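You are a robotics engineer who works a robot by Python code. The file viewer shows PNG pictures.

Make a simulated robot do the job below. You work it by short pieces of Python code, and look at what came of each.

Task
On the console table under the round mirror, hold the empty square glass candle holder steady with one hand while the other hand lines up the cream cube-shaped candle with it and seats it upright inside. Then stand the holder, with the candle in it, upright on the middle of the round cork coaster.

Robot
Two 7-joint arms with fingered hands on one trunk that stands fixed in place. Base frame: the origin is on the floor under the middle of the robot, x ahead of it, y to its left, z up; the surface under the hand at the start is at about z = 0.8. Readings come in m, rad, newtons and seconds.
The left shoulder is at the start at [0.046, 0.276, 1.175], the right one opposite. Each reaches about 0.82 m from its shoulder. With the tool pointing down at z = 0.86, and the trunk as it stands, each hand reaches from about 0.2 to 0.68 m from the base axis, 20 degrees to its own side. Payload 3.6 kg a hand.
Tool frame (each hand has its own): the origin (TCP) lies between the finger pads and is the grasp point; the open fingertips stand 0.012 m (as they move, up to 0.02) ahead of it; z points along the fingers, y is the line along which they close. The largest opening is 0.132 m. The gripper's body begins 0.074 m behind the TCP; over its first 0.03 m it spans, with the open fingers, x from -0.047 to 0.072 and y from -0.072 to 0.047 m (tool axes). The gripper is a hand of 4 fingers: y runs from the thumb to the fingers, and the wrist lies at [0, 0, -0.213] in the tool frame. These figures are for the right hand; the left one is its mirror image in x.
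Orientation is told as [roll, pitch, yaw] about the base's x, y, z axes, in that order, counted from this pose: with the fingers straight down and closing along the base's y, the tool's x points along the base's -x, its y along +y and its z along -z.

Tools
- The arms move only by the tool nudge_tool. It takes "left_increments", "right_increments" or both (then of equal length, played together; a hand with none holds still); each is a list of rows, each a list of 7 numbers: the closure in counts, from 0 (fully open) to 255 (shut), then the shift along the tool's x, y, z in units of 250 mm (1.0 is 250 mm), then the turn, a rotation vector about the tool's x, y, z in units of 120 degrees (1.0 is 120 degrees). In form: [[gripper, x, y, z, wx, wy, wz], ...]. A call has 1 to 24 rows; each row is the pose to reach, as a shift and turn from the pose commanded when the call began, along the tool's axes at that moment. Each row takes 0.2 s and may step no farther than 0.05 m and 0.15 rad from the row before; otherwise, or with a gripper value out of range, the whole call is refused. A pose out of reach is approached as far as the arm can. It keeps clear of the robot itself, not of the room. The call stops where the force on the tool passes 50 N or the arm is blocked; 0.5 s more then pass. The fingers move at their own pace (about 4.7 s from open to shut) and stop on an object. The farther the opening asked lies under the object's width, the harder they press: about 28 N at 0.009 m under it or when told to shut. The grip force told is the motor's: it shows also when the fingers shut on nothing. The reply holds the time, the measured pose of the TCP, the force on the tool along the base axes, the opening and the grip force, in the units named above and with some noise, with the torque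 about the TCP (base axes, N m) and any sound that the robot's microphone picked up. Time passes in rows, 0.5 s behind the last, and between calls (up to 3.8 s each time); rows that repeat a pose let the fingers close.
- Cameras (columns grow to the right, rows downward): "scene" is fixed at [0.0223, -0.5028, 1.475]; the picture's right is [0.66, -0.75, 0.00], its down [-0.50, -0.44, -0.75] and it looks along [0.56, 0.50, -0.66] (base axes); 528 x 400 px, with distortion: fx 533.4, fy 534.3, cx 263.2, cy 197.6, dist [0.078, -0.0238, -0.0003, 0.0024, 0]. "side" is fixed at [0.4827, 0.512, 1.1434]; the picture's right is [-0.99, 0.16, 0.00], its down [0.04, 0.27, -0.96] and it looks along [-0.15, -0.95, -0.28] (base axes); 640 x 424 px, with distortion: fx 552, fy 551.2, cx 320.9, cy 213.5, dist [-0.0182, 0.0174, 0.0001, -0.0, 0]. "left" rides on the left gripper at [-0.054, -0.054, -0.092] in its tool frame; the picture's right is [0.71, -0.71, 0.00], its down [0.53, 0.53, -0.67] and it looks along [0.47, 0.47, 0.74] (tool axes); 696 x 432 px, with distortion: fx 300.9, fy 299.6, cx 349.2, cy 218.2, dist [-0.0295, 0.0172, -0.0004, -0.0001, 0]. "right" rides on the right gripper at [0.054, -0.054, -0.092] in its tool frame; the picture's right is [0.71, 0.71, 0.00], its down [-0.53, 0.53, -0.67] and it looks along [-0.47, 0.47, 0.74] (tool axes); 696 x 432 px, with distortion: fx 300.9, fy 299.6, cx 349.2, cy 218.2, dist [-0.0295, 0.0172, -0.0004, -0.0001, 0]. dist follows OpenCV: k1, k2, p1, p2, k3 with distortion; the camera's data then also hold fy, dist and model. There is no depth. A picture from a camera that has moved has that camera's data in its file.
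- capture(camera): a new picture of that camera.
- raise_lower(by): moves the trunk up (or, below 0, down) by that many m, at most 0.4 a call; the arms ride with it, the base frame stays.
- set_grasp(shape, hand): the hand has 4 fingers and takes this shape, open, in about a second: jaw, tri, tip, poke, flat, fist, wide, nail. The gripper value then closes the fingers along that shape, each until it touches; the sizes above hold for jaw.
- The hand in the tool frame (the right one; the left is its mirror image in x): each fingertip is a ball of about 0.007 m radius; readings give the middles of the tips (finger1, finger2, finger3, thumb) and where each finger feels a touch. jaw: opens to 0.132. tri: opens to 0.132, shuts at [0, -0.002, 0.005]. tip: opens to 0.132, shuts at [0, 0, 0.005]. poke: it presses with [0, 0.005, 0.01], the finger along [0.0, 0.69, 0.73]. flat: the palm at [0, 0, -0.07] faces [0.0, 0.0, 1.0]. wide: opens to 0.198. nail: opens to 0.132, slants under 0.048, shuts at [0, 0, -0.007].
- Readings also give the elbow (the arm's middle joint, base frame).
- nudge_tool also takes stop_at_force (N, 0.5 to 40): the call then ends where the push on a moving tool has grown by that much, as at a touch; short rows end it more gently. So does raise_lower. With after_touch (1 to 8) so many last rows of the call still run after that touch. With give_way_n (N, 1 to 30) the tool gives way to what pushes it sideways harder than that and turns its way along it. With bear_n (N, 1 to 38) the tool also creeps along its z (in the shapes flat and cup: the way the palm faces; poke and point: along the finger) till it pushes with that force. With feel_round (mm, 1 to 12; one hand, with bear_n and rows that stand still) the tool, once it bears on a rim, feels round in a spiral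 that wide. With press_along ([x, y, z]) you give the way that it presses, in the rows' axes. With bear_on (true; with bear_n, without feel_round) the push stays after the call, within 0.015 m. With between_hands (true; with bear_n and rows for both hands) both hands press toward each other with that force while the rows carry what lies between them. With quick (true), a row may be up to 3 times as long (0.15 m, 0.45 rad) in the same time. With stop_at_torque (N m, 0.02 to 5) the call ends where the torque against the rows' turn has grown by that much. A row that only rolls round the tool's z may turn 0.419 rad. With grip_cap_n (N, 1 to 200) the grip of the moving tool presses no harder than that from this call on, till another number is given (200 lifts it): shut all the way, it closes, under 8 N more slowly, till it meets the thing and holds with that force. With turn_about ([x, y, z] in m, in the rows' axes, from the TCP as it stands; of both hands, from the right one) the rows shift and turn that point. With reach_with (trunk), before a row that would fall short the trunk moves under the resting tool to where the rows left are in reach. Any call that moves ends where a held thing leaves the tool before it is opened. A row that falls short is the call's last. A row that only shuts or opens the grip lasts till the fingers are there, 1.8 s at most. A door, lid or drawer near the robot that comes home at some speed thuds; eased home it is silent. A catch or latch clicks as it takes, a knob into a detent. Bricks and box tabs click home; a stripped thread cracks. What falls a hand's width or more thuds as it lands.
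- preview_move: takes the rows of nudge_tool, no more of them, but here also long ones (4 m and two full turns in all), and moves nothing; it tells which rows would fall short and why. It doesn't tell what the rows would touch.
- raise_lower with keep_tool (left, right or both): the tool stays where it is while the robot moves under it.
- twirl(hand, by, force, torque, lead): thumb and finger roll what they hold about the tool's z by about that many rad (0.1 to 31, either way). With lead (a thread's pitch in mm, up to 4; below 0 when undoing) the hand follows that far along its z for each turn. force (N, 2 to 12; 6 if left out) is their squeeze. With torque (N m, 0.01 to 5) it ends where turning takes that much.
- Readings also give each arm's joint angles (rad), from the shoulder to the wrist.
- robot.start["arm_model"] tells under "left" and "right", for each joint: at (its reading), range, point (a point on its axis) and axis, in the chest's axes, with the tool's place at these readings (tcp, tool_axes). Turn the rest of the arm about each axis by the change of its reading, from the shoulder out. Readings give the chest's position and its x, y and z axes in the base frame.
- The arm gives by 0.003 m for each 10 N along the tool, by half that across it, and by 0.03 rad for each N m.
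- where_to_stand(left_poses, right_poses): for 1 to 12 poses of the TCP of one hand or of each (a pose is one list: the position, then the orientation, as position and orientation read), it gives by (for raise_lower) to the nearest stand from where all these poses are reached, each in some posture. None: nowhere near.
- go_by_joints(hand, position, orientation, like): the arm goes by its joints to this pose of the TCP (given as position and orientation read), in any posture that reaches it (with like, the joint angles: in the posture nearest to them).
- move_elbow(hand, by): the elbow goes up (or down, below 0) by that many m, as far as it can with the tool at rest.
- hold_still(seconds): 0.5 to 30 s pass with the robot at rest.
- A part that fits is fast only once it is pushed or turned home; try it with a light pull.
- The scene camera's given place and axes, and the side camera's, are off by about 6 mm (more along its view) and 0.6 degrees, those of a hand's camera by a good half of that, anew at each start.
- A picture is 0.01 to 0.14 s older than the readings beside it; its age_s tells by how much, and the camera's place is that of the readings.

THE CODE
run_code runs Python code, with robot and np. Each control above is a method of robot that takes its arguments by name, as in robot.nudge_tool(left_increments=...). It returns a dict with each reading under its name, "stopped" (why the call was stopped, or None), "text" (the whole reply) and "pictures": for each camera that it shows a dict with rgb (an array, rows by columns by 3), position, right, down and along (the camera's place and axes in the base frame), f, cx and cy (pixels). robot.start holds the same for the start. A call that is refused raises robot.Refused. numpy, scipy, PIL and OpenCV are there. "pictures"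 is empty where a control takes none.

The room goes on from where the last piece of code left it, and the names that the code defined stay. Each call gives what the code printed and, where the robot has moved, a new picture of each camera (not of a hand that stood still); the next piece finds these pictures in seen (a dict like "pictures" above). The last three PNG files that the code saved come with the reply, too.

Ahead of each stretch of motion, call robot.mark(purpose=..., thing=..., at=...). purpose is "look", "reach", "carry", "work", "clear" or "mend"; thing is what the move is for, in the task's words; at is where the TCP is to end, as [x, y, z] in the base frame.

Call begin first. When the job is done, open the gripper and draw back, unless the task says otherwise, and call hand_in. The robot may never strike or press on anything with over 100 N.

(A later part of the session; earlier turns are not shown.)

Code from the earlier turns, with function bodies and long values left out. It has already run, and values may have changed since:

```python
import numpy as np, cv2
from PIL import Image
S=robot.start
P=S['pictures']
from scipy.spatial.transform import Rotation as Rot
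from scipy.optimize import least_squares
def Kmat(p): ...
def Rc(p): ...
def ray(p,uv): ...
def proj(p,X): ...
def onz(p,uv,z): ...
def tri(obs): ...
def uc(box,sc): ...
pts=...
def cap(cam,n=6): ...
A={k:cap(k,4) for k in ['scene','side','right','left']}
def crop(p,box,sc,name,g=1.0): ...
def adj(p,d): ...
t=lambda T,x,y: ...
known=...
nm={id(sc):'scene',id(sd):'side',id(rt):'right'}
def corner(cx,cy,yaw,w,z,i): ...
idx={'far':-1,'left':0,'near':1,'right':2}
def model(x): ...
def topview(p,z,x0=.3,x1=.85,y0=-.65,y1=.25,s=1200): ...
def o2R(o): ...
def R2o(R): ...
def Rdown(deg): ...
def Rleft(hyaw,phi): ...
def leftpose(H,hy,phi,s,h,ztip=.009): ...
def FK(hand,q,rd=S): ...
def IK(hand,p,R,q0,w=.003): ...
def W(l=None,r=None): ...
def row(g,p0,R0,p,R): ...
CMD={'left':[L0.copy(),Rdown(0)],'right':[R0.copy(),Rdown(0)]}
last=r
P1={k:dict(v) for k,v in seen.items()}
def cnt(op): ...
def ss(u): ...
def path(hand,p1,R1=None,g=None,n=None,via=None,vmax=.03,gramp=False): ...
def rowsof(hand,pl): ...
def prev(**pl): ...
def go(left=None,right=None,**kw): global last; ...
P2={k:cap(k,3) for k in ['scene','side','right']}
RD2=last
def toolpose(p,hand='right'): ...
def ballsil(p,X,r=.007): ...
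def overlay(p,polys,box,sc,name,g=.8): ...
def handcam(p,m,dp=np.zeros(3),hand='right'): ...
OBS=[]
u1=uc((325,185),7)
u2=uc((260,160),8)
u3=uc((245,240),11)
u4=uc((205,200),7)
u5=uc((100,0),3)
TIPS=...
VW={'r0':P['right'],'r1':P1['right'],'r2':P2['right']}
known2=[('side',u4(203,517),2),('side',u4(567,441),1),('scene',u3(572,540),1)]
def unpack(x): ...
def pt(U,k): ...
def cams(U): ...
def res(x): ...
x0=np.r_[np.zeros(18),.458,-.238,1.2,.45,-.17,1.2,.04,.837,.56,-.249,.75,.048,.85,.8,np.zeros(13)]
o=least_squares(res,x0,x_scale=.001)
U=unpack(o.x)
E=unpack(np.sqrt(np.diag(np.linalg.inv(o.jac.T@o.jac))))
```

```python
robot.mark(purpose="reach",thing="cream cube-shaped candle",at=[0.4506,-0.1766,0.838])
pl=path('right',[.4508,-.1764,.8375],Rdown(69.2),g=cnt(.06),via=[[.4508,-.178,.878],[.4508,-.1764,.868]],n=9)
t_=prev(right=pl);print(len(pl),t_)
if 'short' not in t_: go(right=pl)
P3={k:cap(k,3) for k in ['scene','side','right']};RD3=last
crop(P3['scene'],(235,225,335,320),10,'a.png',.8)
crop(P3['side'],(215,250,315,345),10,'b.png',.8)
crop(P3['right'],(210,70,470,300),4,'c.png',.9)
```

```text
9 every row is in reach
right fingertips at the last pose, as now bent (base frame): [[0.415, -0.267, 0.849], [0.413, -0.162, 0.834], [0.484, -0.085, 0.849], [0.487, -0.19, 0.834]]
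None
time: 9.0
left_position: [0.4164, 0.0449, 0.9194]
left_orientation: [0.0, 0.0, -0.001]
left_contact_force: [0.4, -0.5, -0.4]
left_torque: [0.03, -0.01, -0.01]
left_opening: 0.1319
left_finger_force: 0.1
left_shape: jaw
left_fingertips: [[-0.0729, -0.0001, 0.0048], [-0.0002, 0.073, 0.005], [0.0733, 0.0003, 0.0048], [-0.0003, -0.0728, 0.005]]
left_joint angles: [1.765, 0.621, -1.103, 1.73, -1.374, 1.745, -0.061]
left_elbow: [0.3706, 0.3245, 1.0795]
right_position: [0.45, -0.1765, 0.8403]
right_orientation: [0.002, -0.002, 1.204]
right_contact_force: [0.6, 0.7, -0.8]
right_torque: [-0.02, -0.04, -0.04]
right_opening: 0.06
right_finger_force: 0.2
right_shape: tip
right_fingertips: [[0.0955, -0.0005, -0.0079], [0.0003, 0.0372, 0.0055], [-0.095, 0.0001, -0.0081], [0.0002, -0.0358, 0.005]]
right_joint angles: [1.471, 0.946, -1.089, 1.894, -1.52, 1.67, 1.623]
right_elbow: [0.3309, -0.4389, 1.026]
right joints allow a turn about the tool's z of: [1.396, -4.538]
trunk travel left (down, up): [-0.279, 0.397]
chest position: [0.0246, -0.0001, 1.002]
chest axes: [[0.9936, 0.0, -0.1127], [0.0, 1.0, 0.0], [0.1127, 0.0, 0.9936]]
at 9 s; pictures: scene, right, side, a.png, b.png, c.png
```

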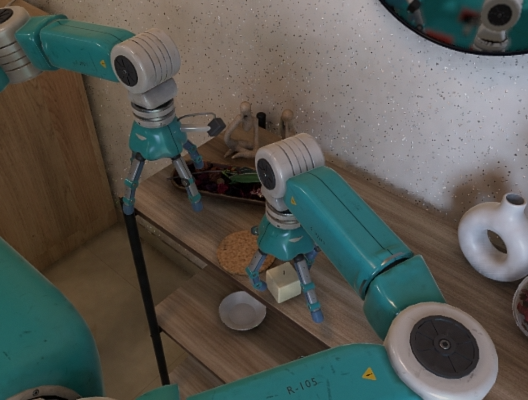

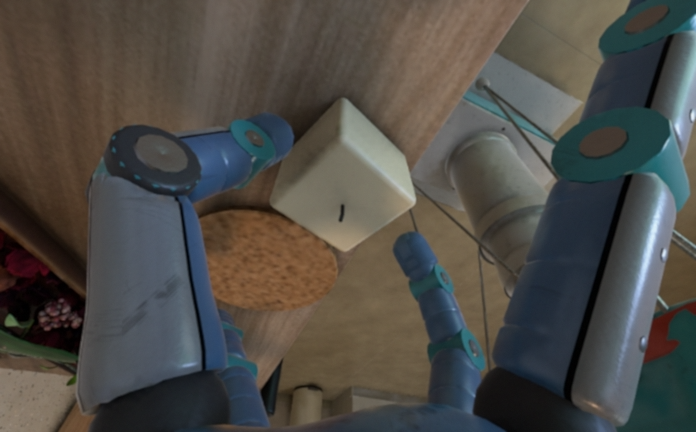

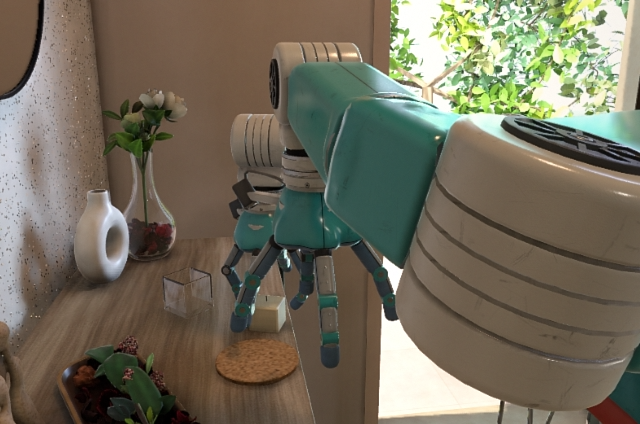

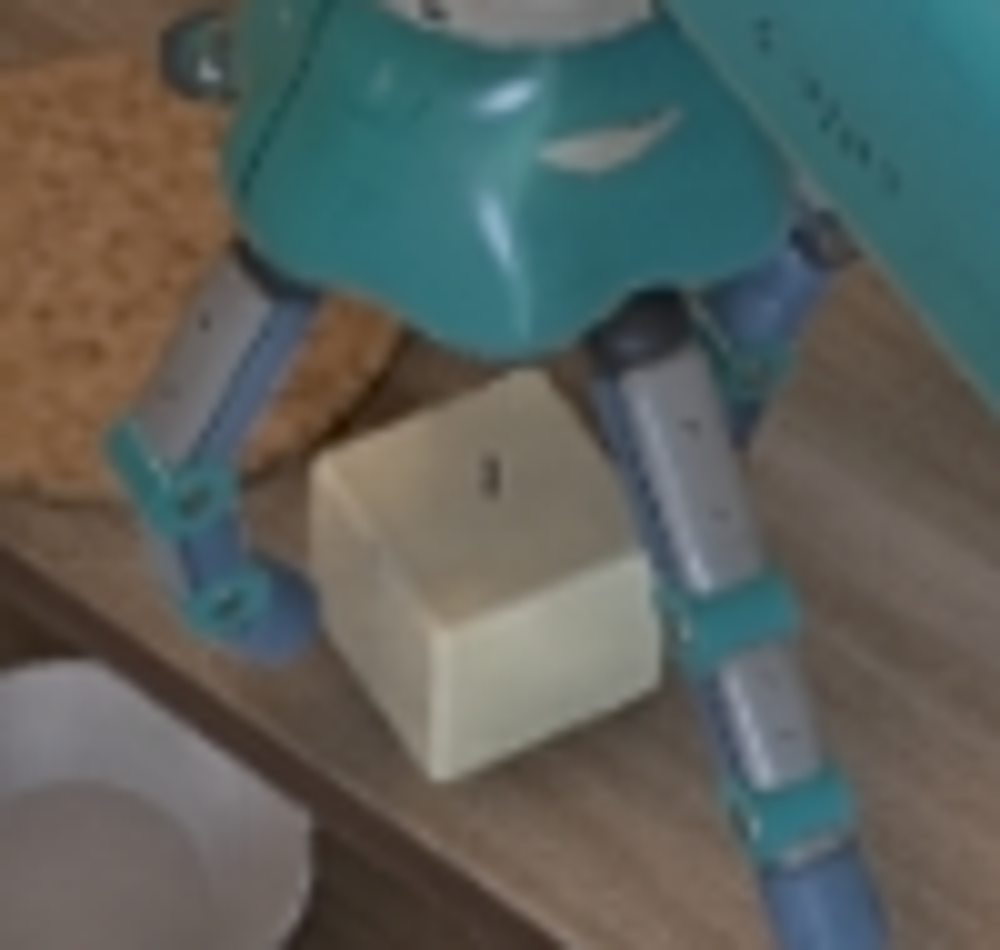

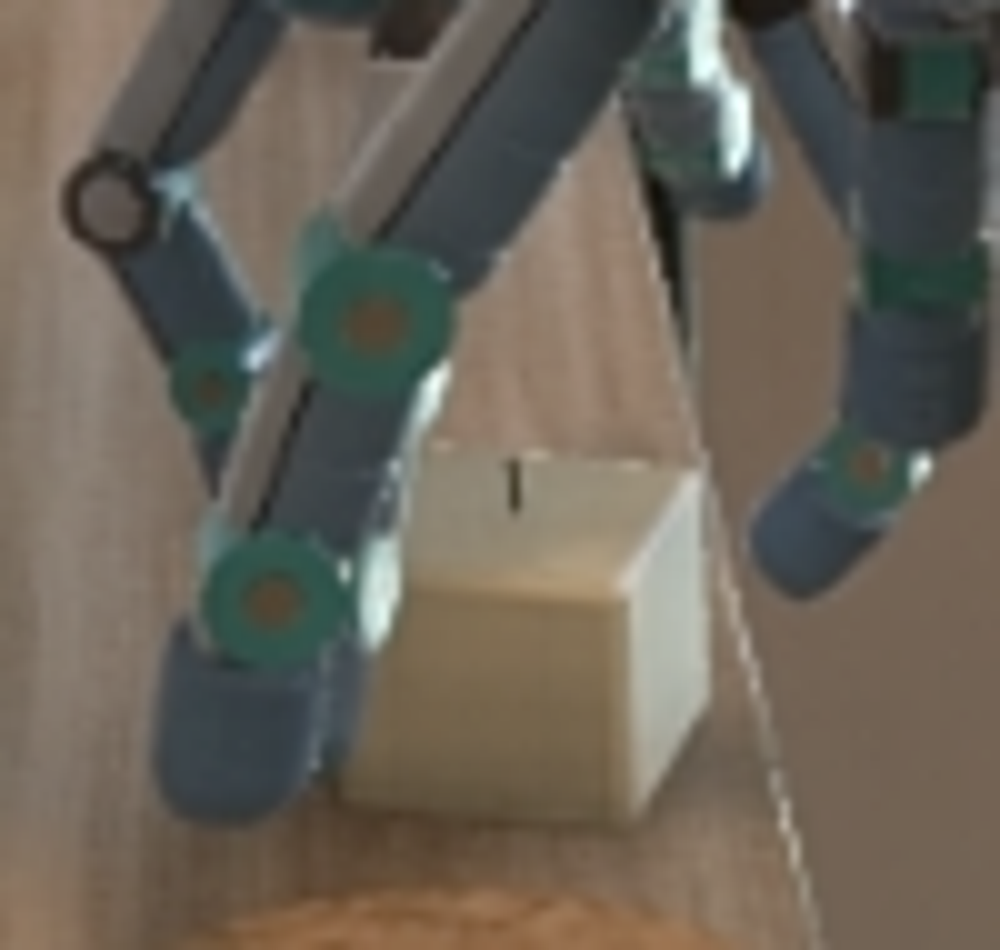

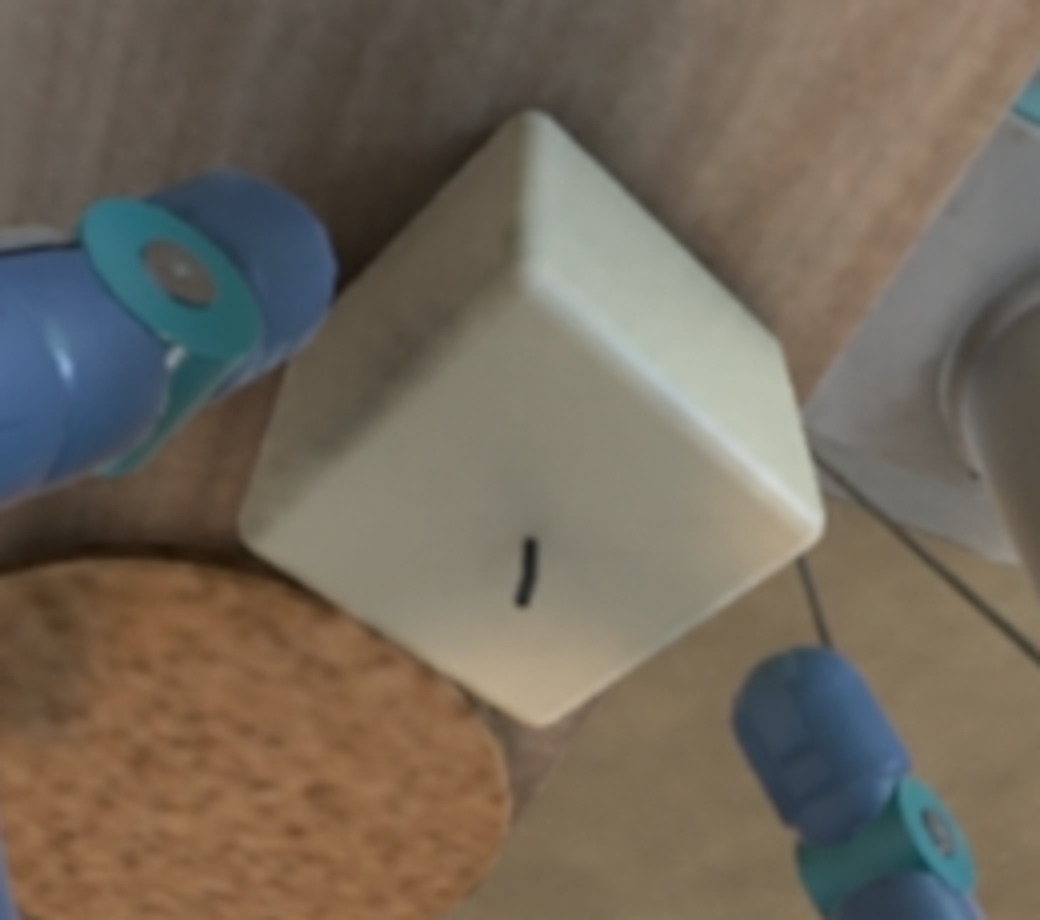

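```python
ua=uc((235,225),10);ub=uc((215,250),10);u6=uc((210,70),4)
Cc=cams(U)
ob3=dict(d_wick=(530,540),d_near=(828,523),d_left=(539,730),d_far=(237,532),d_right=(530,277),db_right=(533,105),db_near=(781,343))
o3=least_squares(lambda d:np.r_[np.concatenate([proj(handcam(P3['right'],U['m'],d),pt(U,k))[0]-u6(*uv) for k,uv in ob3.items()])/.7,d/.0015],np.zeros(3),x_scale=.001)
print(o3.x,o3.fun,toolpose(P3['right'])[0],toolpose(P3['right'])[0]+o3.x)
r3=handcam(P3['right'],U['m'],o3.x)
Xw=tri([(Cc['scene'],ua(490,493)),(Cc['side'],ub(517,512)),(r3,u6(530,540))]);print(Xw)
Xt=tri([(Cc['scene'],ua(272,612)),(Cc['side'],ub(803,545)),(r3,u6(802,716))]);print(Xt)
print(Rdown(69.2).T@(Xt[0]-Xw[0]))
```

```text
[-0.0022 -0.001   0.0019] [ 1.2867 -1.2126 -0.3599  3.9117 -0.4978 -0.2064  1.262   1.2257 -0.6447 -4.6105  0.3783  0.6291 -1.3044  1.6117 -1.4643 -0.6655  1.2747] [ 0.451  -0.1778  0.8394] [ 0.4488 -0.1788  0.8414]
(array([ 0.4511, -0.1761,  0.8395]), [array([0. , 0.1]), array([ 0.1, -0.1]), array([-0.8,  0.2])])
(array([ 0.4133, -0.1645,  0.8376]), [array([-0.1, -0.3]), array([ 0.5, -0.2]), array([-0.7, -1.5])])
[0.0026 0.0395 0.0019]
at 9 s; pictures: none, as the robot has not moved
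```

```python
p=CMD['right'][0]+CMD['right'][1]@[-.002,-.001,.0028]
pl=path('right',p,g=255,n=2);pl+=[pl[-1]]*4
go(right=pl,grip_cap_n=8)
```

```text
None
time: 10.6
left_position: [0.4165, 0.0449, 0.9193]
left_orientation: [0.0, 0.0, -0.001]
left_contact_force: [-0.2, -0.2, 0.8]
left_mean force: [0.18, -0.22, -0.16]
left_torque: [0.03, -0.05, 0.02]
left_opening: 0.1319
left_finger_force: 0.0
left_shape: jaw
left_fingertips: [[-0.0729, -0.0001, 0.0048], [-0.0002, 0.073, 0.005], [0.0733, 0.0003, 0.0048], [-0.0003, -0.0728, 0.005]]
left_joint angles: [1.765, 0.621, -1.103, 1.73, -1.374, 1.745, -0.061]
left_elbow: [0.3706, 0.3245, 1.0795]
right_position: [0.4539, -0.1752, 0.8366]
right_orientation: [0.002, -0.002, 1.204]
right_contact_force: [0.0, -0.5, -0.3]
right_mean force: [0.21, 0.09, -0.12]
right_torque: [-0.01, 0.03, 0.02]
right_opening: 0.0397
right_finger_force: 7.9
right_shape: tip
right_fingertips: [[0.0892, 0.0001, -0.0029], [-0.0001, 0.027, 0.005], [-0.089, 0.0003, -0.0035], [0.0004, -0.0243, 0.0049]]
right_touch: [-, [0.0007, 0.0218, 0.0048], -, [-0.0002, -0.0208, 0.005]]
right_joint angles: [1.468, 0.937, -1.096, 1.885, -1.531, 1.665, 1.62]
right_elbow: [0.3333, -0.4382, 1.0238]
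right joints allow a turn about the tool's z of: [1.396, -4.538]
trunk travel left (down, up): [-0.279, 0.397]
chest position: [0.0247, -0.0001, 1.0019]
chest axes: [[0.9936, 0.0, -0.1128], [0.0, 1.0, 0.0], [0.1128, 0.0, 0.9936]]
at 11 s; pictures: scene, right, side
```

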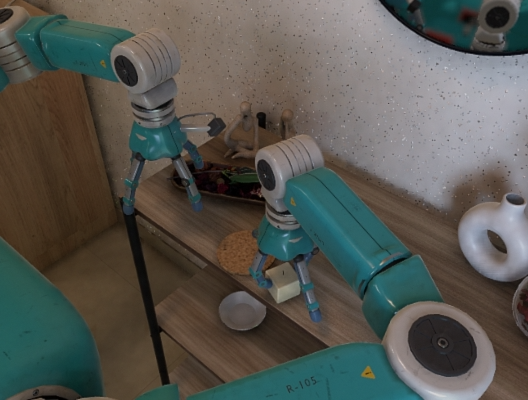

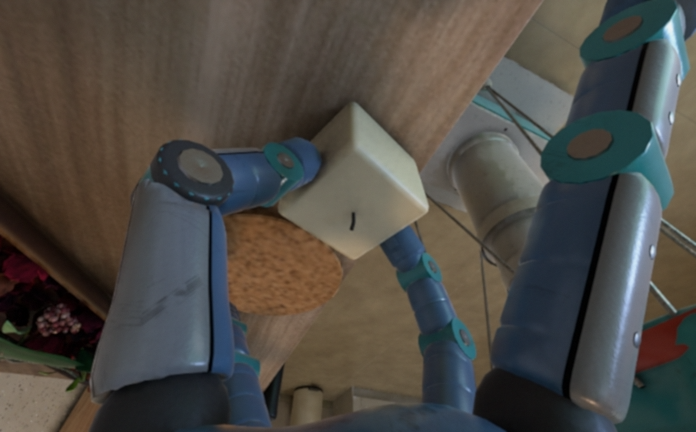

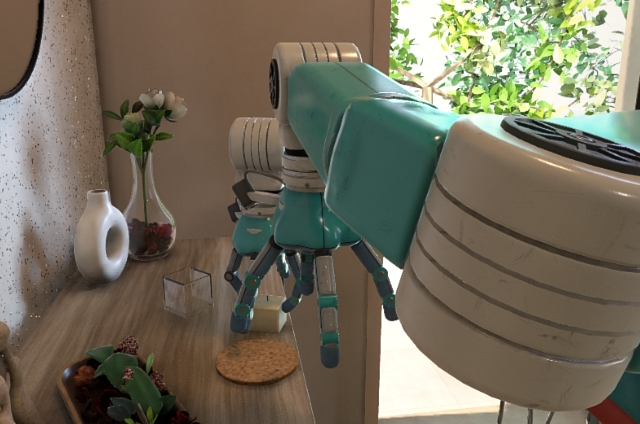

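```python
P4={k:dict(v) for k,v in seen.items()};RD4=last
def finger(r,z):
    def f(a):
        an=np.array([a[0],a[0]-a[1],a[0]-1.5*a[1]]);J=[np.array([.035,-.076])]
        for l,t in zip([.043,.028,.0195],an): J.append(J[-1]+l*np.array([np.sin(t),np.cos(t)]))
        return np.array(J)
    return f(least_squares(lambda a:f(a)[-1]-[r,z],[.6,.7]).x)
def handpts(hand,tips):
    Q=[]
    for t in tips:
        r=np.hypot(t[0],t[1]);d=np.array(t[:2])/r;J=finger(r,t[2])
        for i in range(3):
            for u in np.linspace(0,1,6): j=J[i]*(1-u)+J[i+1]*u;Q.append([*(d*j[0]),j[1],.0075])
    for z,rr in [(-.082,.037),(-.08,.02),(-.08,0),(-.1,.032),(-.125,.022),(-.15,.022),(-.18,.022)]:
        for t in np.linspace(0,6.28,20): Q.append([rr*np.cos(t),rr*np.sin(t),z,.01])
    sx=1 if hand=='right' else -1
    Q+=[[.06*sx,-.06,-.102,.02],[0,0,-.213,.055]]
    return np.array(Q)
def place(Q,p,R): return np.c_[Q[:,:3]@R.T+p,Q[:,3]]
def clear(A_,B_):
    D=np.linalg.norm(A_[:,None,:3]-B_[None,:,:3],axis=2)-A_[:,None,3]-B_[None,:,3];i=np.unravel_index(D.argmin(),D.shape);return round(D.min(),4),int(i[0]),int(i[1])
def jaw(op): r=op/2+.007;return [[-r,0,.005],[0,r,.005],[r,0,.005],[0,-r,.005]]
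print(finger(.026,.005),finger(.045,.005))
H=np.array([.5609,-.2494,.804]);hy=np.radians(43.6);sv=np.array([np.sin(hy),-np.cos(hy),0]);lv=np.array([np.cos(hy),np.sin(hy),0]);ez=np.array([0,0,1.])
QR=handpts('right',RD4['right_fingertips']);QL=handpts('left',jaw(.075));QLo=handpts('left',jaw(.132))
for phi in [3,6,10]:
  for s in [-.003,-.01]:
    lp=leftpose(H,hy,phi,s,.033,.005);Lq=place(QL,*lp)
    print(phi,s,[clear(Lq,place(QR,H+sv*a_+ez*b_,Rdown(43.6))) for a_,b_ in [(0,.061),(0,.088),(.02,.092),(.05,.1)]],(Lq[:,2]-Lq[:,3]).min())
print('vase top',tri([(Cc['scene'],(512,197)),(Cc['side'],(98,192))]),'ring',tri([(Cc['scene'],(497,240)),(Cc['side'],(103,243))]))
Wp=H+sv*.05+ez*.1
qr,e=IK('right',Wp,Rdown(43.6),np.array(RD4['right_joint angles']))
def IK(hand,p,R,q0,w=.003):
    rg=np.array(S['arm_model'][hand]['range'])
    def f(q):
        a,b,_=FK(hand,q,last);return np.r_[a-p,.3*Rot.from_matrix(b@R.T).as_rotvec(),w*(q-q0)]
    o=least_squares(f,np.clip(q0,rg[:,0]+.01,rg[:,1]-.01),bounds=(rg[:,0],rg[:,1]));return o.x,np.linalg.norm(o.fun[:6])
qr,e=IK('right',Wp,Rdown(43.6),np.array(RD4['right_joint angles']));print(qr,e,FK('right',qr,last)[2][3])
q0=np.array(RD4['left_joint angles'])
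print(IK('left',*leftpose(H,hy,6,-.004,.033,.005),np.array([1.55,.1,-1.35,1.4,0,-.7,2.3])))
lp=leftpose(H,hy,10,-.09,.07,.005);q1,e=IK('left',*lp,np.array([1.55,.1,-1.35,1.4,0,-.7,2.3]));print(q1,e,FK('left',q1,last)[2][3])
for u in np.linspace(0,1,11):
    a_,b_,J=FK('left',q0+(q1-q0)*u,last);Lq=place(QLo,a_,b_);print(round(u,1),a_,round((Lq[:,2]-Lq[:,3]).min(),3),clear(Lq,place(QR,Wp,Rdown(43.6))),J[3])
```

```text
[[ 0.035  -0.076 ]
 [ 0.0494 -0.0355]
 [ 0.0391 -0.0094]
 [ 0.026   0.005 ]] [[ 0.035  -0.076 ]
 [ 0.0583 -0.0398]
 [ 0.0543 -0.0121]
 [ 0.045   0.005 ]]
3 -0.003 [(np.float64(0.0077), 13, 3), (np.float64(0.0215), 11, 7), (np.float64(0.0187), 35, 34), (np.float64(0.0199), 35, 31)] 0.8237603827131356
3 -0.01 [(np.float64(0.0113), 15, 3), (np.float64(0.0249), 13, 7), (np.float64(0.0172), 35, 33), (np.float64(0.0225), 35, 29)] 0.8237603827131356
6 -0.003 [(np.float64(0.0055), 11, 3), (np.float64(0.0169), 79, 23), (np.float64(0.0197), 35, 35), (np.float64(0.0189), 35, 31)] 0.8261287201884925
6 -0.01 [(np.float64(0.0093), 14, 3), (np.float64(0.0227), 11, 7), (np.float64(0.0178), 35, 34), (np.float64(0.0212), 35, 29)] 0.8261287201884925
10 -0.003 [(np.float64(0.0026), 11, 3), (np.float64(0.0099), 79, 23), (np.float64(0.0211), 35, 35), (np.float64(0.0179), 35, 32)] 0.8273799978507298
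10 -0.01 [(np.float64(0.0064), 13, 3), (np.float64(0.0167), 79, 23), (np.float64(0.0188), 35, 35), (np.float64(0.0199), 35, 31)] 0.8273799978507298
vase top (array([ 0.7048, -0.3882,  0.951 ]), [array([-0.7,  1.1]), array([-0.8, -0.9])]) ring (array([ 0.7063, -0.3924,  0.8636]), [array([-0.5,  0.7]), array([-0.6, -0.5])])
[ 1.6164  0.8977 -1.1096  1.1278 -1.546   1.7743  1.3915] 7.657509325585428e-05 [ 0.3436 -0.416   1.0579]
(array([ 1.4555,  0.064 , -1.3305,  1.251 , -0.2222, -0.6515,  2.3749]), np.float64(2.7184615115444646e-05))
[ 1.5145  0.3073 -1.3491  1.7482  0.0048 -0.9271  2.288 ] 2.517910390871143e-05 [0.3736 0.2553 0.9638]
0.0 [0.4156 0.0443 0.921 ] 0.908 (np.float64(0.231), 212, 78) [0.37   0.3248 1.0783]
0.1 [ 0.3799 -0.0163  0.9098] 0.882 (np.float64(0.2131), 212, 78) [0.3729 0.3178 1.0672]
0.2 [ 0.3467 -0.0722  0.9161] 0.869 (np.float64(0.1977), 71, 23) [0.3753 0.3108 1.0559]
0.3 [ 0.3238 -0.1213  0.9359] 0.871 (np.float64(0.1849), 71, 23) [0.3771 0.3038 1.0445]
0.4 [ 0.3167 -0.1622  0.9625] 0.887 (np.float64(0.1734), 71, 23) [0.3783 0.2968 1.033 ]
0.5 [ 0.3274 -0.1939  0.9878] 0.912 (np.float64(0.1604), 71, 23) [0.3789 0.2898 1.0214]
0.6 [ 0.3541 -0.2155  1.004 ] 0.904 (np.float64(0.1445), 53, 213) [0.379  0.2829 1.0098]
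0.7 [ 0.3921 -0.226   1.0052] 0.905 (np.float64(0.0999), 53, 136) [0.3785 0.276  0.9982]
0.8 [ 0.434  -0.2247  0.9883] 0.908 (np.float64(0.0638), 53, 21) [0.3774 0.269  0.9867]
0.9 [ 0.4721 -0.211   0.9543] 0.881 (np.float64(0.0613), 53, 23) [0.3758 0.2622 0.9752]
1.0 [ 0.4994 -0.1848  0.9074] 0.848 (np.float64(0.0779), 35, 23) [0.3736 0.2553 0.9638]
at 11 s; pictures: none, as the robot has not moved
```

```python
Wp=H+sv*.055+ez*.105
robot.mark(purpose="carry",thing="cream cube-shaped candle",at=list(map(float,Wp)))
p0=CMD['right'][0]
pl=path('right',Wp,Rdown(43.6),via=[p0+[0,0,.08],p0+[.02,-.015,.11]],n=14)
# turn only once the candle is off the table
pl=[(g,p,Rdown(69.2+(43.6-69.2)*ss(np.clip((i-2)/11,0,1)))) for i,(g,p,R) in enumerate(pl)]
print(np.array([p for g,p,R in pl]))
t_=prev(right=pl);print(len(pl),t_)
if 'short' not in t_: go(right=pl)
```

```text
[[ 0.4525 -0.1749  0.8382]
 [ 0.4526 -0.175   0.8475]
 [ 0.4534 -0.1756  0.8609]
 [ 0.4555 -0.1772  0.8763]
 [ 0.4597 -0.1804  0.8915]
 [ 0.467  -0.1861  0.905 ]
 [ 0.4782 -0.1948  0.9152]
 [ 0.4938 -0.2069  0.9216]
 [ 0.5133 -0.2221  0.9239]
 [ 0.5355 -0.2395  0.9226]
 [ 0.5584 -0.2575  0.9189]
 [ 0.5788 -0.2735  0.9143]
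 [ 0.5934 -0.2849  0.9105]
 [ 0.5988 -0.2892  0.909 ]]
14 every row is in reach
right fingertips at the last pose, as now bent (base frame): [[0.533, -0.35, 0.914], [0.579, -0.269, 0.906], [0.662, -0.228, 0.914], [0.614, -0.306, 0.906]]
None
time: 13.9
left_position: [0.4165, 0.0449, 0.9193]
left_orientation: [0.0, 0.0, -0.001]
left_contact_force: [-0.1, -0.3, -0.6]
left_torque: [0.01, 0.0, -0.02]
left_opening: 0.1319
left_finger_force: 0.1
left_shape: jaw
left_fingertips: [[-0.0729, -0.0001, 0.0048], [-0.0002, 0.073, 0.005], [0.0733, 0.0003, 0.0048], [-0.0003, -0.0728, 0.005]]
left_joint angles: [1.758, 0.62, -1.108, 1.73, -1.379, 1.74, -0.063]
left_elbow: [0.3694, 0.3256, 1.0797]
right_position: [0.5986, -0.2915, 0.9119]
right_orientation: [0.001, 0.0, 0.761]
right_contact_force: [0.1, -0.1, -0.1]
right_torque: [0.02, -0.03, -0.02]
right_opening: 0.0385
right_finger_force: 8.0
right_shape: tip
right_fingertips: [[0.0795, -0.0001, 0.0027], [-0.0001, 0.027, 0.005], [-0.0808, 0.0, 0.0029], [0.0004, -0.0243, 0.0049]]
right_touch: [-, [0.0, 0.022, 0.0052], -, [0.0, -0.0201, 0.0049]]
right_joint angles: [1.655, 0.908, -1.168, 1.098, -1.503, 1.759, 1.367]
right_elbow: [0.3439, -0.4133, 1.0723]
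right joints allow a turn about the tool's z of: [1.571, -4.363]
trunk travel left (down, up): [-0.279, 0.397]
chest position: [0.0248, 0.0002, 1.0044]
chest axes: [[0.9939, 0.0001, -0.1106], [-0.0001, 1.0, 0.0001], [0.1106, -0.0001, 0.9939]]
at 14 s; pictures: scene, right, side
```

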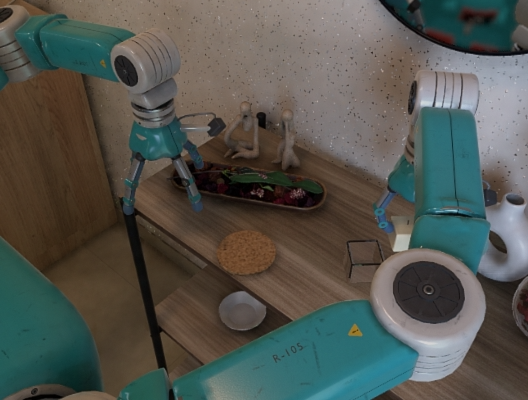

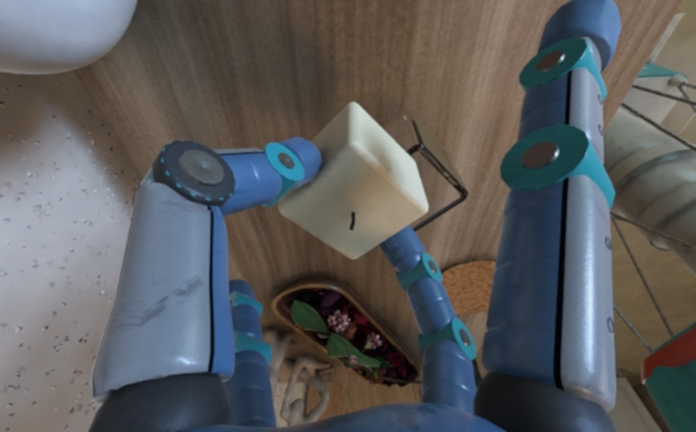

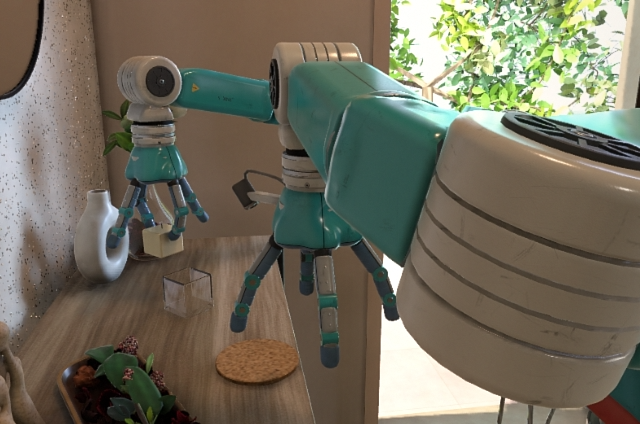

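```python
P5={k:cap(k,3) for k in ['scene','side','right']};RD5=last
LG=leftpose(H,hy,4,-.006,.028,.005)
robot.mark(purpose="reach",thing="square glass candle holder",at=list(map(float,LG[0])))
lp=leftpose(H,hy,8,-.085,.062,.005);q1,e=IK('left',*lp,np.array([1.55,.2,-1.35,1.6,0,-.8,2.3]));print(q1,e)
r=robot.go_by_joints(hand='left',position=list(map(float,lp[0])),orientation=list(map(float,R2o(lp[1]))),like=list(map(float,q1)));last=r
print(r['stopped'],r['text']);CMD['left']=[lp[0],lp[1]];print(lp[0],R2o(lp[1]))
```

```text
[ 1.4729  0.286  -1.3604  1.7181 -0.0871 -0.907   2.3208] 1.2089541326111687e-05
None time: 18.5
left_position: [0.5026, -0.1878, 0.899]
left_orientation: [1.376, -0.775, -2.244]
left_contact_force: [-0.1, 0.0, -0.4]
left_torque: [0.0, -0.01, 0.0]
left_opening: 0.1319
left_finger_force: 0.0
left_shape: jaw
left_fingertips: [[-0.0729, -0.0001, 0.0048], [-0.0002, 0.073, 0.005], [0.0733, 0.0003, 0.0048], [-0.0003, -0.0728, 0.005]]
left_joint angles: [1.407, 0.269, -1.278, 1.726, -0.073, -0.908, 2.203]
left_elbow: [0.3651, 0.253, 0.9307]
right_position: [0.5988, -0.291, 0.912]
right_orientation: [0.001, 0.0, 0.761]
right_contact_force: [0.1, -0.6, -0.1]
right_torque: [-0.03, 0.0, 0.01]
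right_opening: 0.0385
right_finger_force: 8.2
right_shape: tip
right_fingertips: [[0.0813, 0.0, 0.0019], [-0.0001, 0.027, 0.005], [-0.081, -0.0002, 0.0026], [0.0004, -0.0243, 0.0049]]
right_touch: [-, [-0.0003, 0.0227, 0.0053], -, [-0.0004, -0.0193, 0.0049]]
right_joint angles: [1.662, 0.908, -1.166, 1.096, -1.503, 1.763, 1.368]
right_elbow: [0.3438, -0.4151, 1.0706]
trunk travel left (down, up): [-0.279, 0.397]
chest position: [0.0239, 0.0006, 1.0016]
chest axes: [[0.9936, 0.0001, -0.1128], [-0.0001, 1.0, 0.0001], [0.1128, -0.0001, 0.9936]]
[ 0.502  -0.1876  0.8994] [ 1.3746 -0.7757 -2.2423]
at 18 s; pictures: scene, left, side
```

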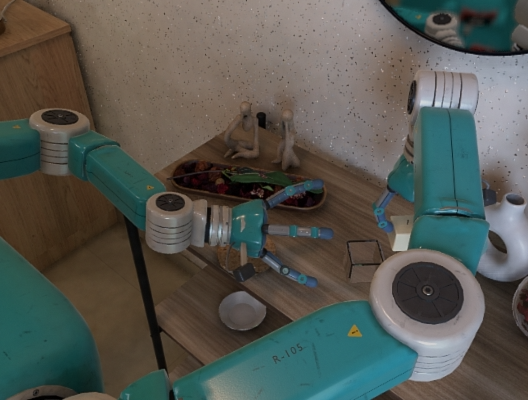

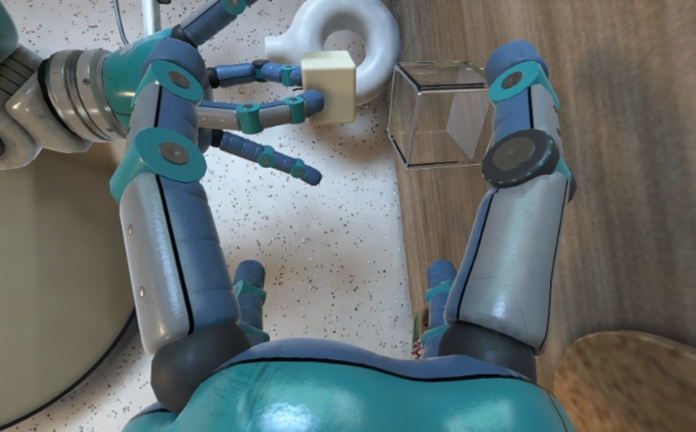

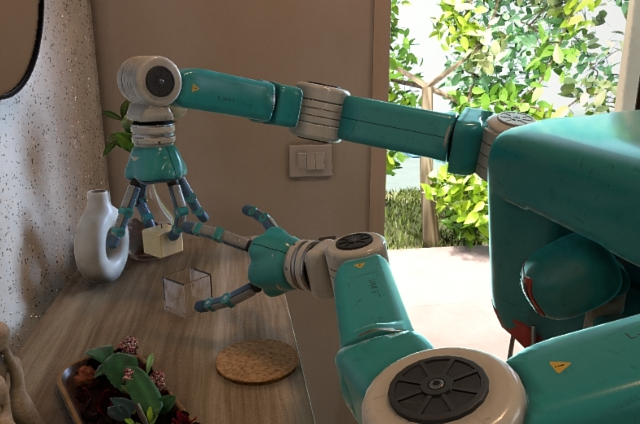

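```python
P6={k:cap(k,4) for k in ['scene','side','right','left']};RD6=last
crop(P6['left'],(285,35,505,185),6,'a.png',.8)
crop(P6['right'],(385,100,485,240),8,'b.png',.8)
crop(P6['side'],(130,200,280,330),8,'c.png',.7)
```

```text
at 18 s; pictures: a.png, b.png, c.png
```

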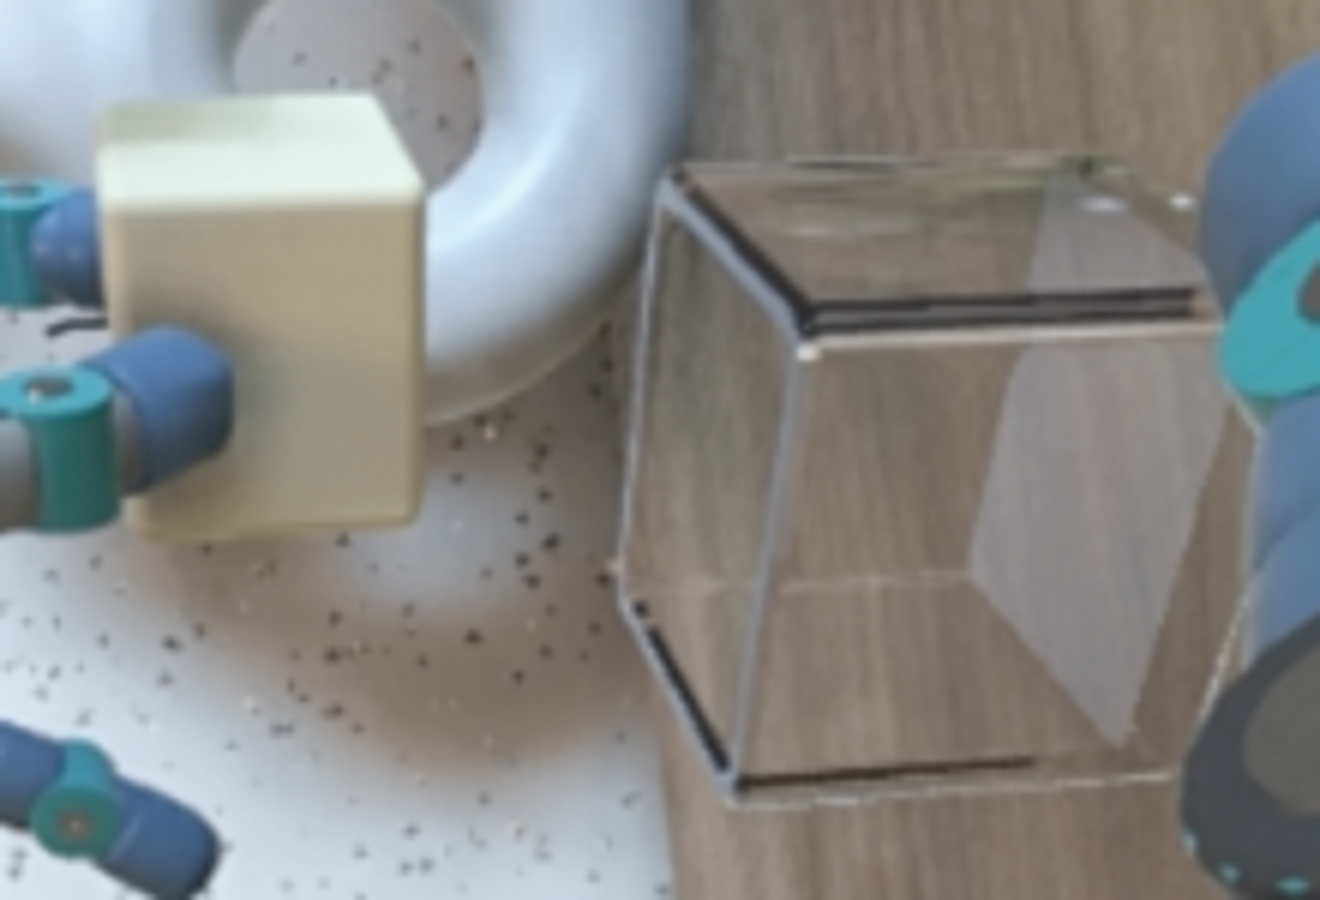

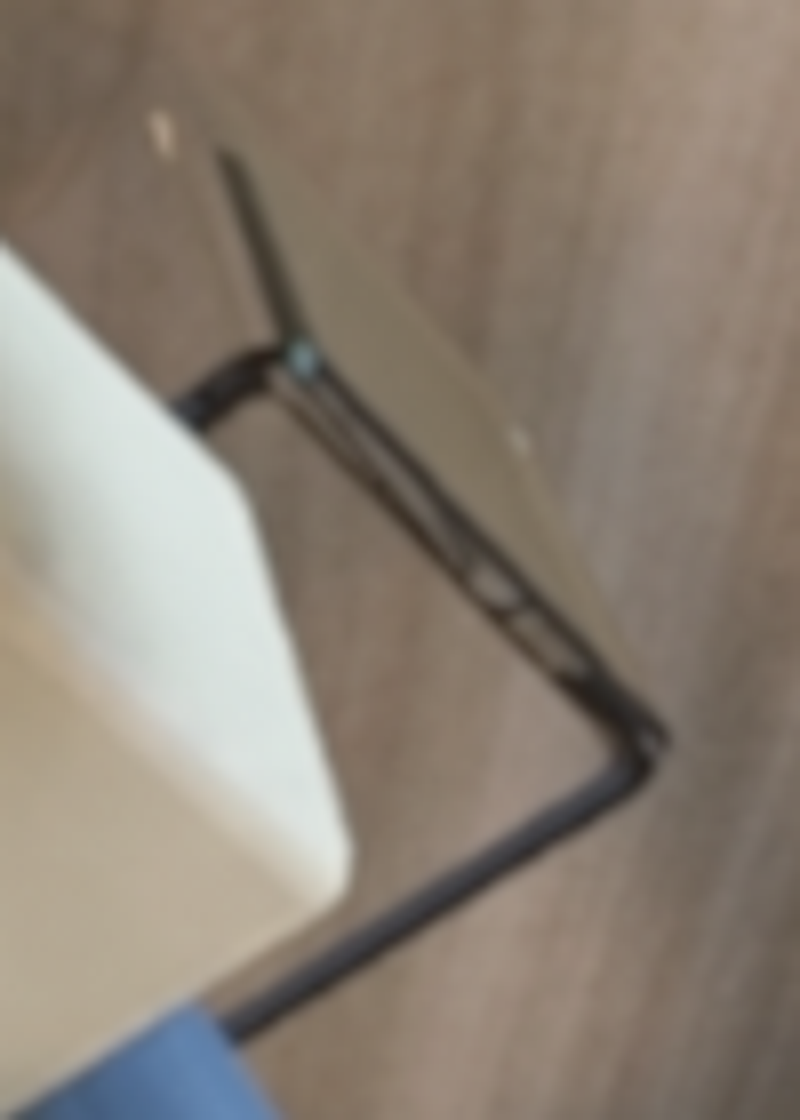

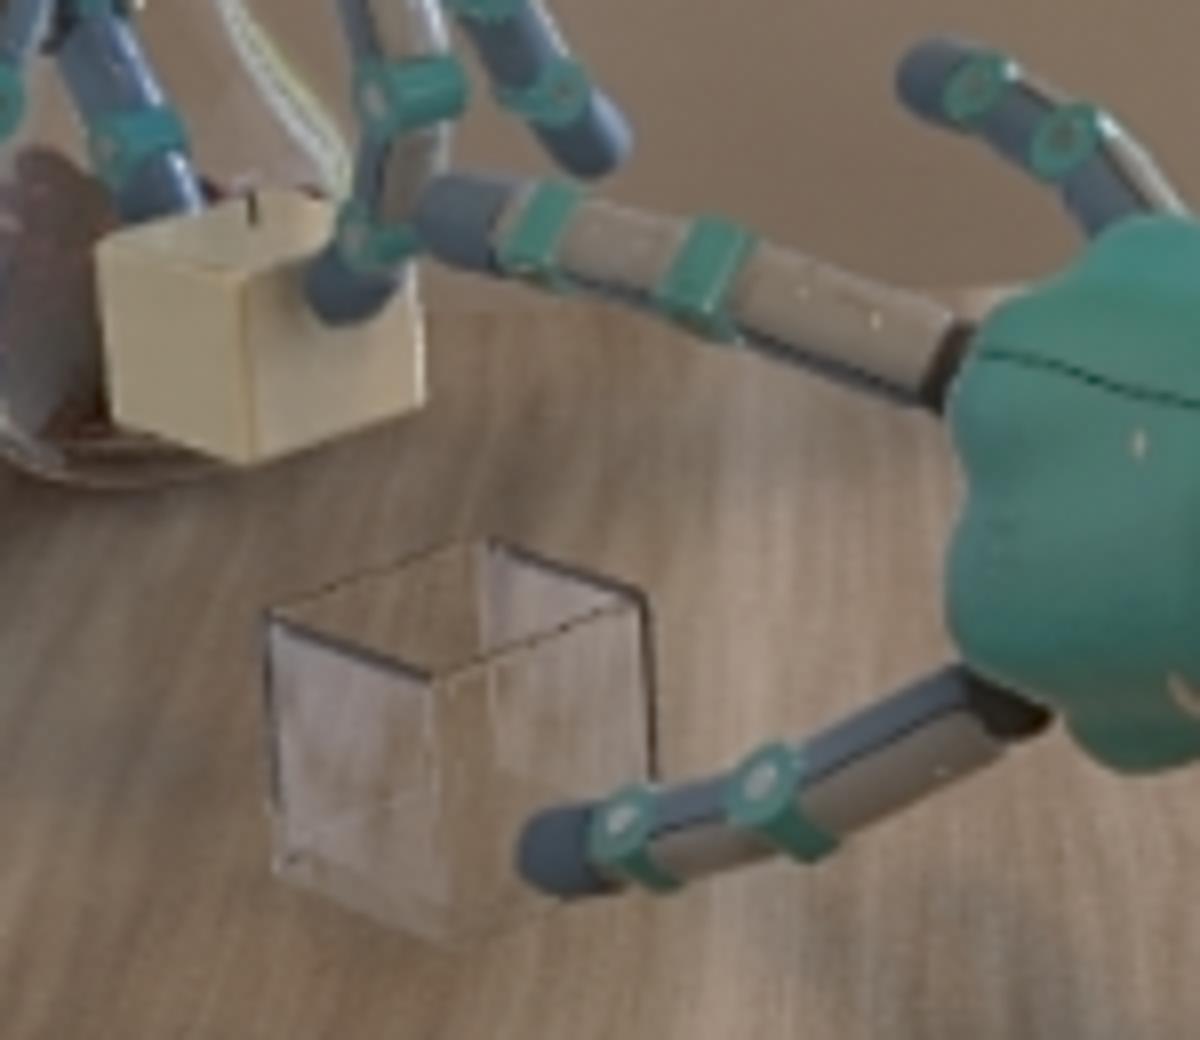

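```python
print(toolpose(P6['left'],'left')[0],R2o(toolpose(P6['left'],'left')[1]))
ul=uc((285,35),6);us=uc((130,200),8);ur=uc((385,100),8)
SG={'near':(-1,-1),'left':(-1,1),'far':(1,1),'right':(1,-1)}
B0=np.c_[sv,lv,ez]
def boxpt(pose,k,dims):
    pre,n=k.split('_');R=Rot.from_rotvec(pose[3:6]).as_matrix()@B0
    if n=='wick': return pose[:3]+R@[0,0,.0003]
    w,dz=dims[pre];return pose[:3]+R@[SG[n][0]*w/2,SG[n][1]*w/2,-dz]
O6=[('left',k,ul(*v),.7) for k,v in dict(h_near=(800,325),h_left=(733,788),h_far=(621,597),h_right=(667,190),hi_far=(970,575),hi_left=(1120,750),hi_right=(1050,178),hb_right=(1120,155),c_near=(100,212),c_right=(100,105),c_left=(128,543),cb_near=(423,197),cb_right=(375,90),cb_left=(418,524)).items()]
O6+=[('side',k,us(*v),.5) for k,v in dict(c_left=(240,277),c_far=(96,243),c_right=(290,190),cb_left=(247,467),cb_far=(110,420),cb_near=(425,402),c_wick=(253,224),h_near=(644,594),h_left=(431,681),h_far=(268,613),h_right=(485,540)).items()]
O6+=[('right','h_right',ur(285,362),.8),('right','h_near',ur(645,752),.8),('right','c_near',ur(355,885),1),('right','cb_near',ur(243,490),1),('right','c_wick',np.array([353,213.]),1),('right','c_left',np.array([355,259.5]),1.5),('right','c_far',np.array([277,209.]),1.5),('right','cb_right',np.array([353,100.]),1.5)]
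O6+=[('scene',k,uv,.5) for v,k,uv,s in OBS if v=='scene' and k[:2]=='h_']
TL,RL=toolpose(P6['left'],'left');TR,RR=toolpose(P6['right'])
LT=[('side',us(562,852),2,1),('side',us(460,218),1,1),('side',us(935,76),0,1),('left',np.array([250.5,274.]),1,2),('left',np.array([441,273.5]),2,2),('left',np.array([180,66.]),0,4),('left',np.array([511,68.]),3,4)]
def cams6(x): return dict(left=handcam(P6['left'],x[:6],x[6:9],'left'),right=handcam(P6['right'],U['m'],x[9:12]),side=Cc['side'],scene=Cc['scene'])
def dims6(x): return dict(c=(.0393,0),cb=(.0393,x[24]),h=(x[25],0),hi=(x[26],x[27]),hb=(x[25]+.003,x[28]))
def res6(x):
    Cx=cams6(x);D=dims6(x);r=list(x[:3]/.003)+list(x[3:6]/.005)+list(x[6:9]/.001)+list(x[9:12]/.0015)
    for v,k,uv,s in O6: r+=list((proj(Cx[v],boxpt(x[12:18] if k[0]=='c' else x[18:24],k,D))[0]-uv)/s)
    for v,uv,i,s in LT: r+=list((proj(Cx[v],TL+x[6:9]+RL@(np.array(RD6['left_fingertips'][i])-[0,0,.0015]))[0]-uv)/s)
    return np.r_[r,x[21:23]/.001]
o=least_squares(res6,np.r_[np.zeros(12),TR,0,0,0,H+ez*.049,0,0,0,.035,.048,.045,.043,.049],x_scale=.001);x6=o.x
print('mount',x6[:6],'dL',x6[6:9],'dR',x6[9:12]);print('candle',x6[12:18],'in tool',RR.T@(x6[12:15]-TR-x6[9:12]),'vs cmd',B0.T@(x6[12:15]-CMD['right'][0]),B0.T@x6[15:18]);print('holder',x6[18:24],x6[24:]);print(np.sqrt(np.mean(o.fun**2)),np.abs(o.fun).max())
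print('left true-cmd',B0.T@(TL+x6[6:9]-CMD['left'][0]))
LG=leftpose(H,hy,4,-.007,.027,.005)
pl=path('left',*LG,g=cnt(.085),via=[LG[0]-sv*.05],n=10)
print(prev(left=pl))
```

```text
[ 0.5021 -0.1887  0.9003] [ 1.3758 -0.7769 -2.2428]
mount [-0.0003 -0.0025 -0.0047  0.0014  0.0002 -0.0025] dL [ 0.0001 -0.0003  0.0002] dR [-0.0007  0.0012  0.0007]
candle [ 0.5958 -0.2893  0.9137  0.0005  0.0055 -0.0143] in tool [ 0.0006  0.0014 -0.0026] vs cmd [-0.002  -0.0022  0.0047] [-0.0036  0.0041 -0.0143]
holder [ 0.5605 -0.2498  0.8534  0.0001 -0.0001  0.0078] [0.0354 0.0472 0.0458 0.0438 0.0523]
0.9843671657401358 2.5024512497108162
left true-cmd [ 0.0011 -0.0008  0.0011]
every row is in reach
left fingertips at the last pose, as now bent (base frame): [[0.523, -0.284, 0.915], [0.598, -0.213, 0.915], [0.593, -0.208, 0.812], [0.518, -0.279, 0.812]]
at 18 s; pictures: scene, side
```

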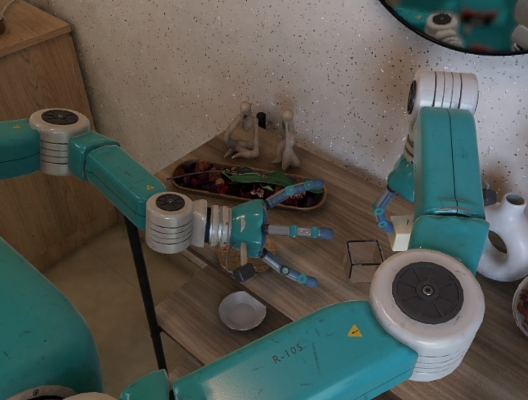

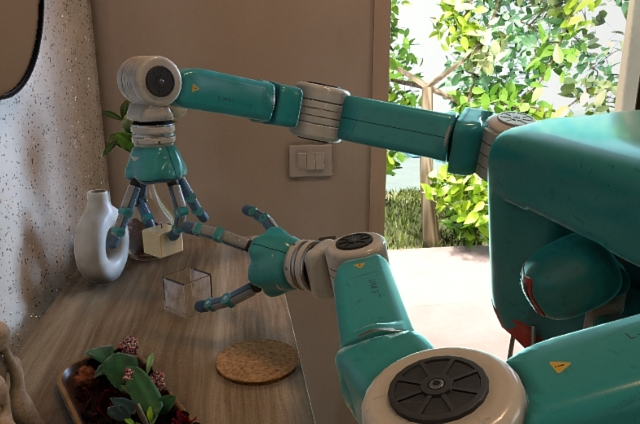

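```python
H=np.array([.5605,-.2498,.803]);hy=np.radians(43.9)
LG=leftpose(H+lv*.0006,hy,4,-.005,.028,.005)
pl=path('left',*LG,g=cnt(.094),via=[LG[0]-sv*.05+ez*.006],n=11)
t_=prev(left=pl)
if 'short' not in t_: go(left=pl)
else: print(t_)
P7={k:cap(k,3) for k in ['scene','side','right','left']};RD7=last
crop(P7['left'],(200,0,600,340),3,'a.png',.8)
crop(P7['side'],(130,200,280,340),7,'c.png',.7)
```

```text
None
time: 21.1
left_position: [0.5551, -0.2442, 0.8655]
left_orientation: [1.467, -0.782, -2.305]
left_contact_force: [0.3, -0.1, -0.6]
left_torque: [0.02, -0.02, 0.03]
left_opening: 0.0934
left_finger_force: 0.0
left_shape: jaw
left_fingertips: [[-0.0539, -0.0002, 0.005], [0.0, 0.0535, 0.0046], [0.0533, 0.0001, 0.005], [0.0003, -0.0541, 0.0044]]
left_joint angles: [1.367, 0.04, -1.251, 1.255, -0.304, -0.639, 2.306]
left_elbow: [0.3434, 0.1889, 0.9018]
right_position: [0.5988, -0.291, 0.912]
right_orientation: [0.001, 0.0, 0.761]
right_contact_force: [-0.7, 0.6, -0.9]
right_torque: [0.02, 0.01, 0.01]
right_opening: 0.0385
right_finger_force: 8.2
right_shape: tip
right_fingertips: [[0.0813, 0.0, 0.0019], [-0.0001, 0.027, 0.005], [-0.081, -0.0002, 0.0026], [0.0004, -0.0243, 0.0049]]
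right_touch: [-, [-0.0004, 0.0215, 0.005], -, [0.0002, -0.0201, 0.0049]]
right_joint angles: [1.662, 0.908, -1.166, 1.096, -1.503, 1.765, 1.368]
right_elbow: [0.3438, -0.4151, 1.0706]
left joints allow a turn about the tool's z of: [1.571, -1.047]
trunk travel left (down, up): [-0.279, 0.397]
chest position: [0.024, 0.0006, 1.0013]
chest axes: [[0.9936, 0.0, -0.113], [0.0, 1.0, 0.0001], [0.113, -0.0001, 0.9936]]
at 21 s; pictures: scene, left, side, a.png, c.png
```

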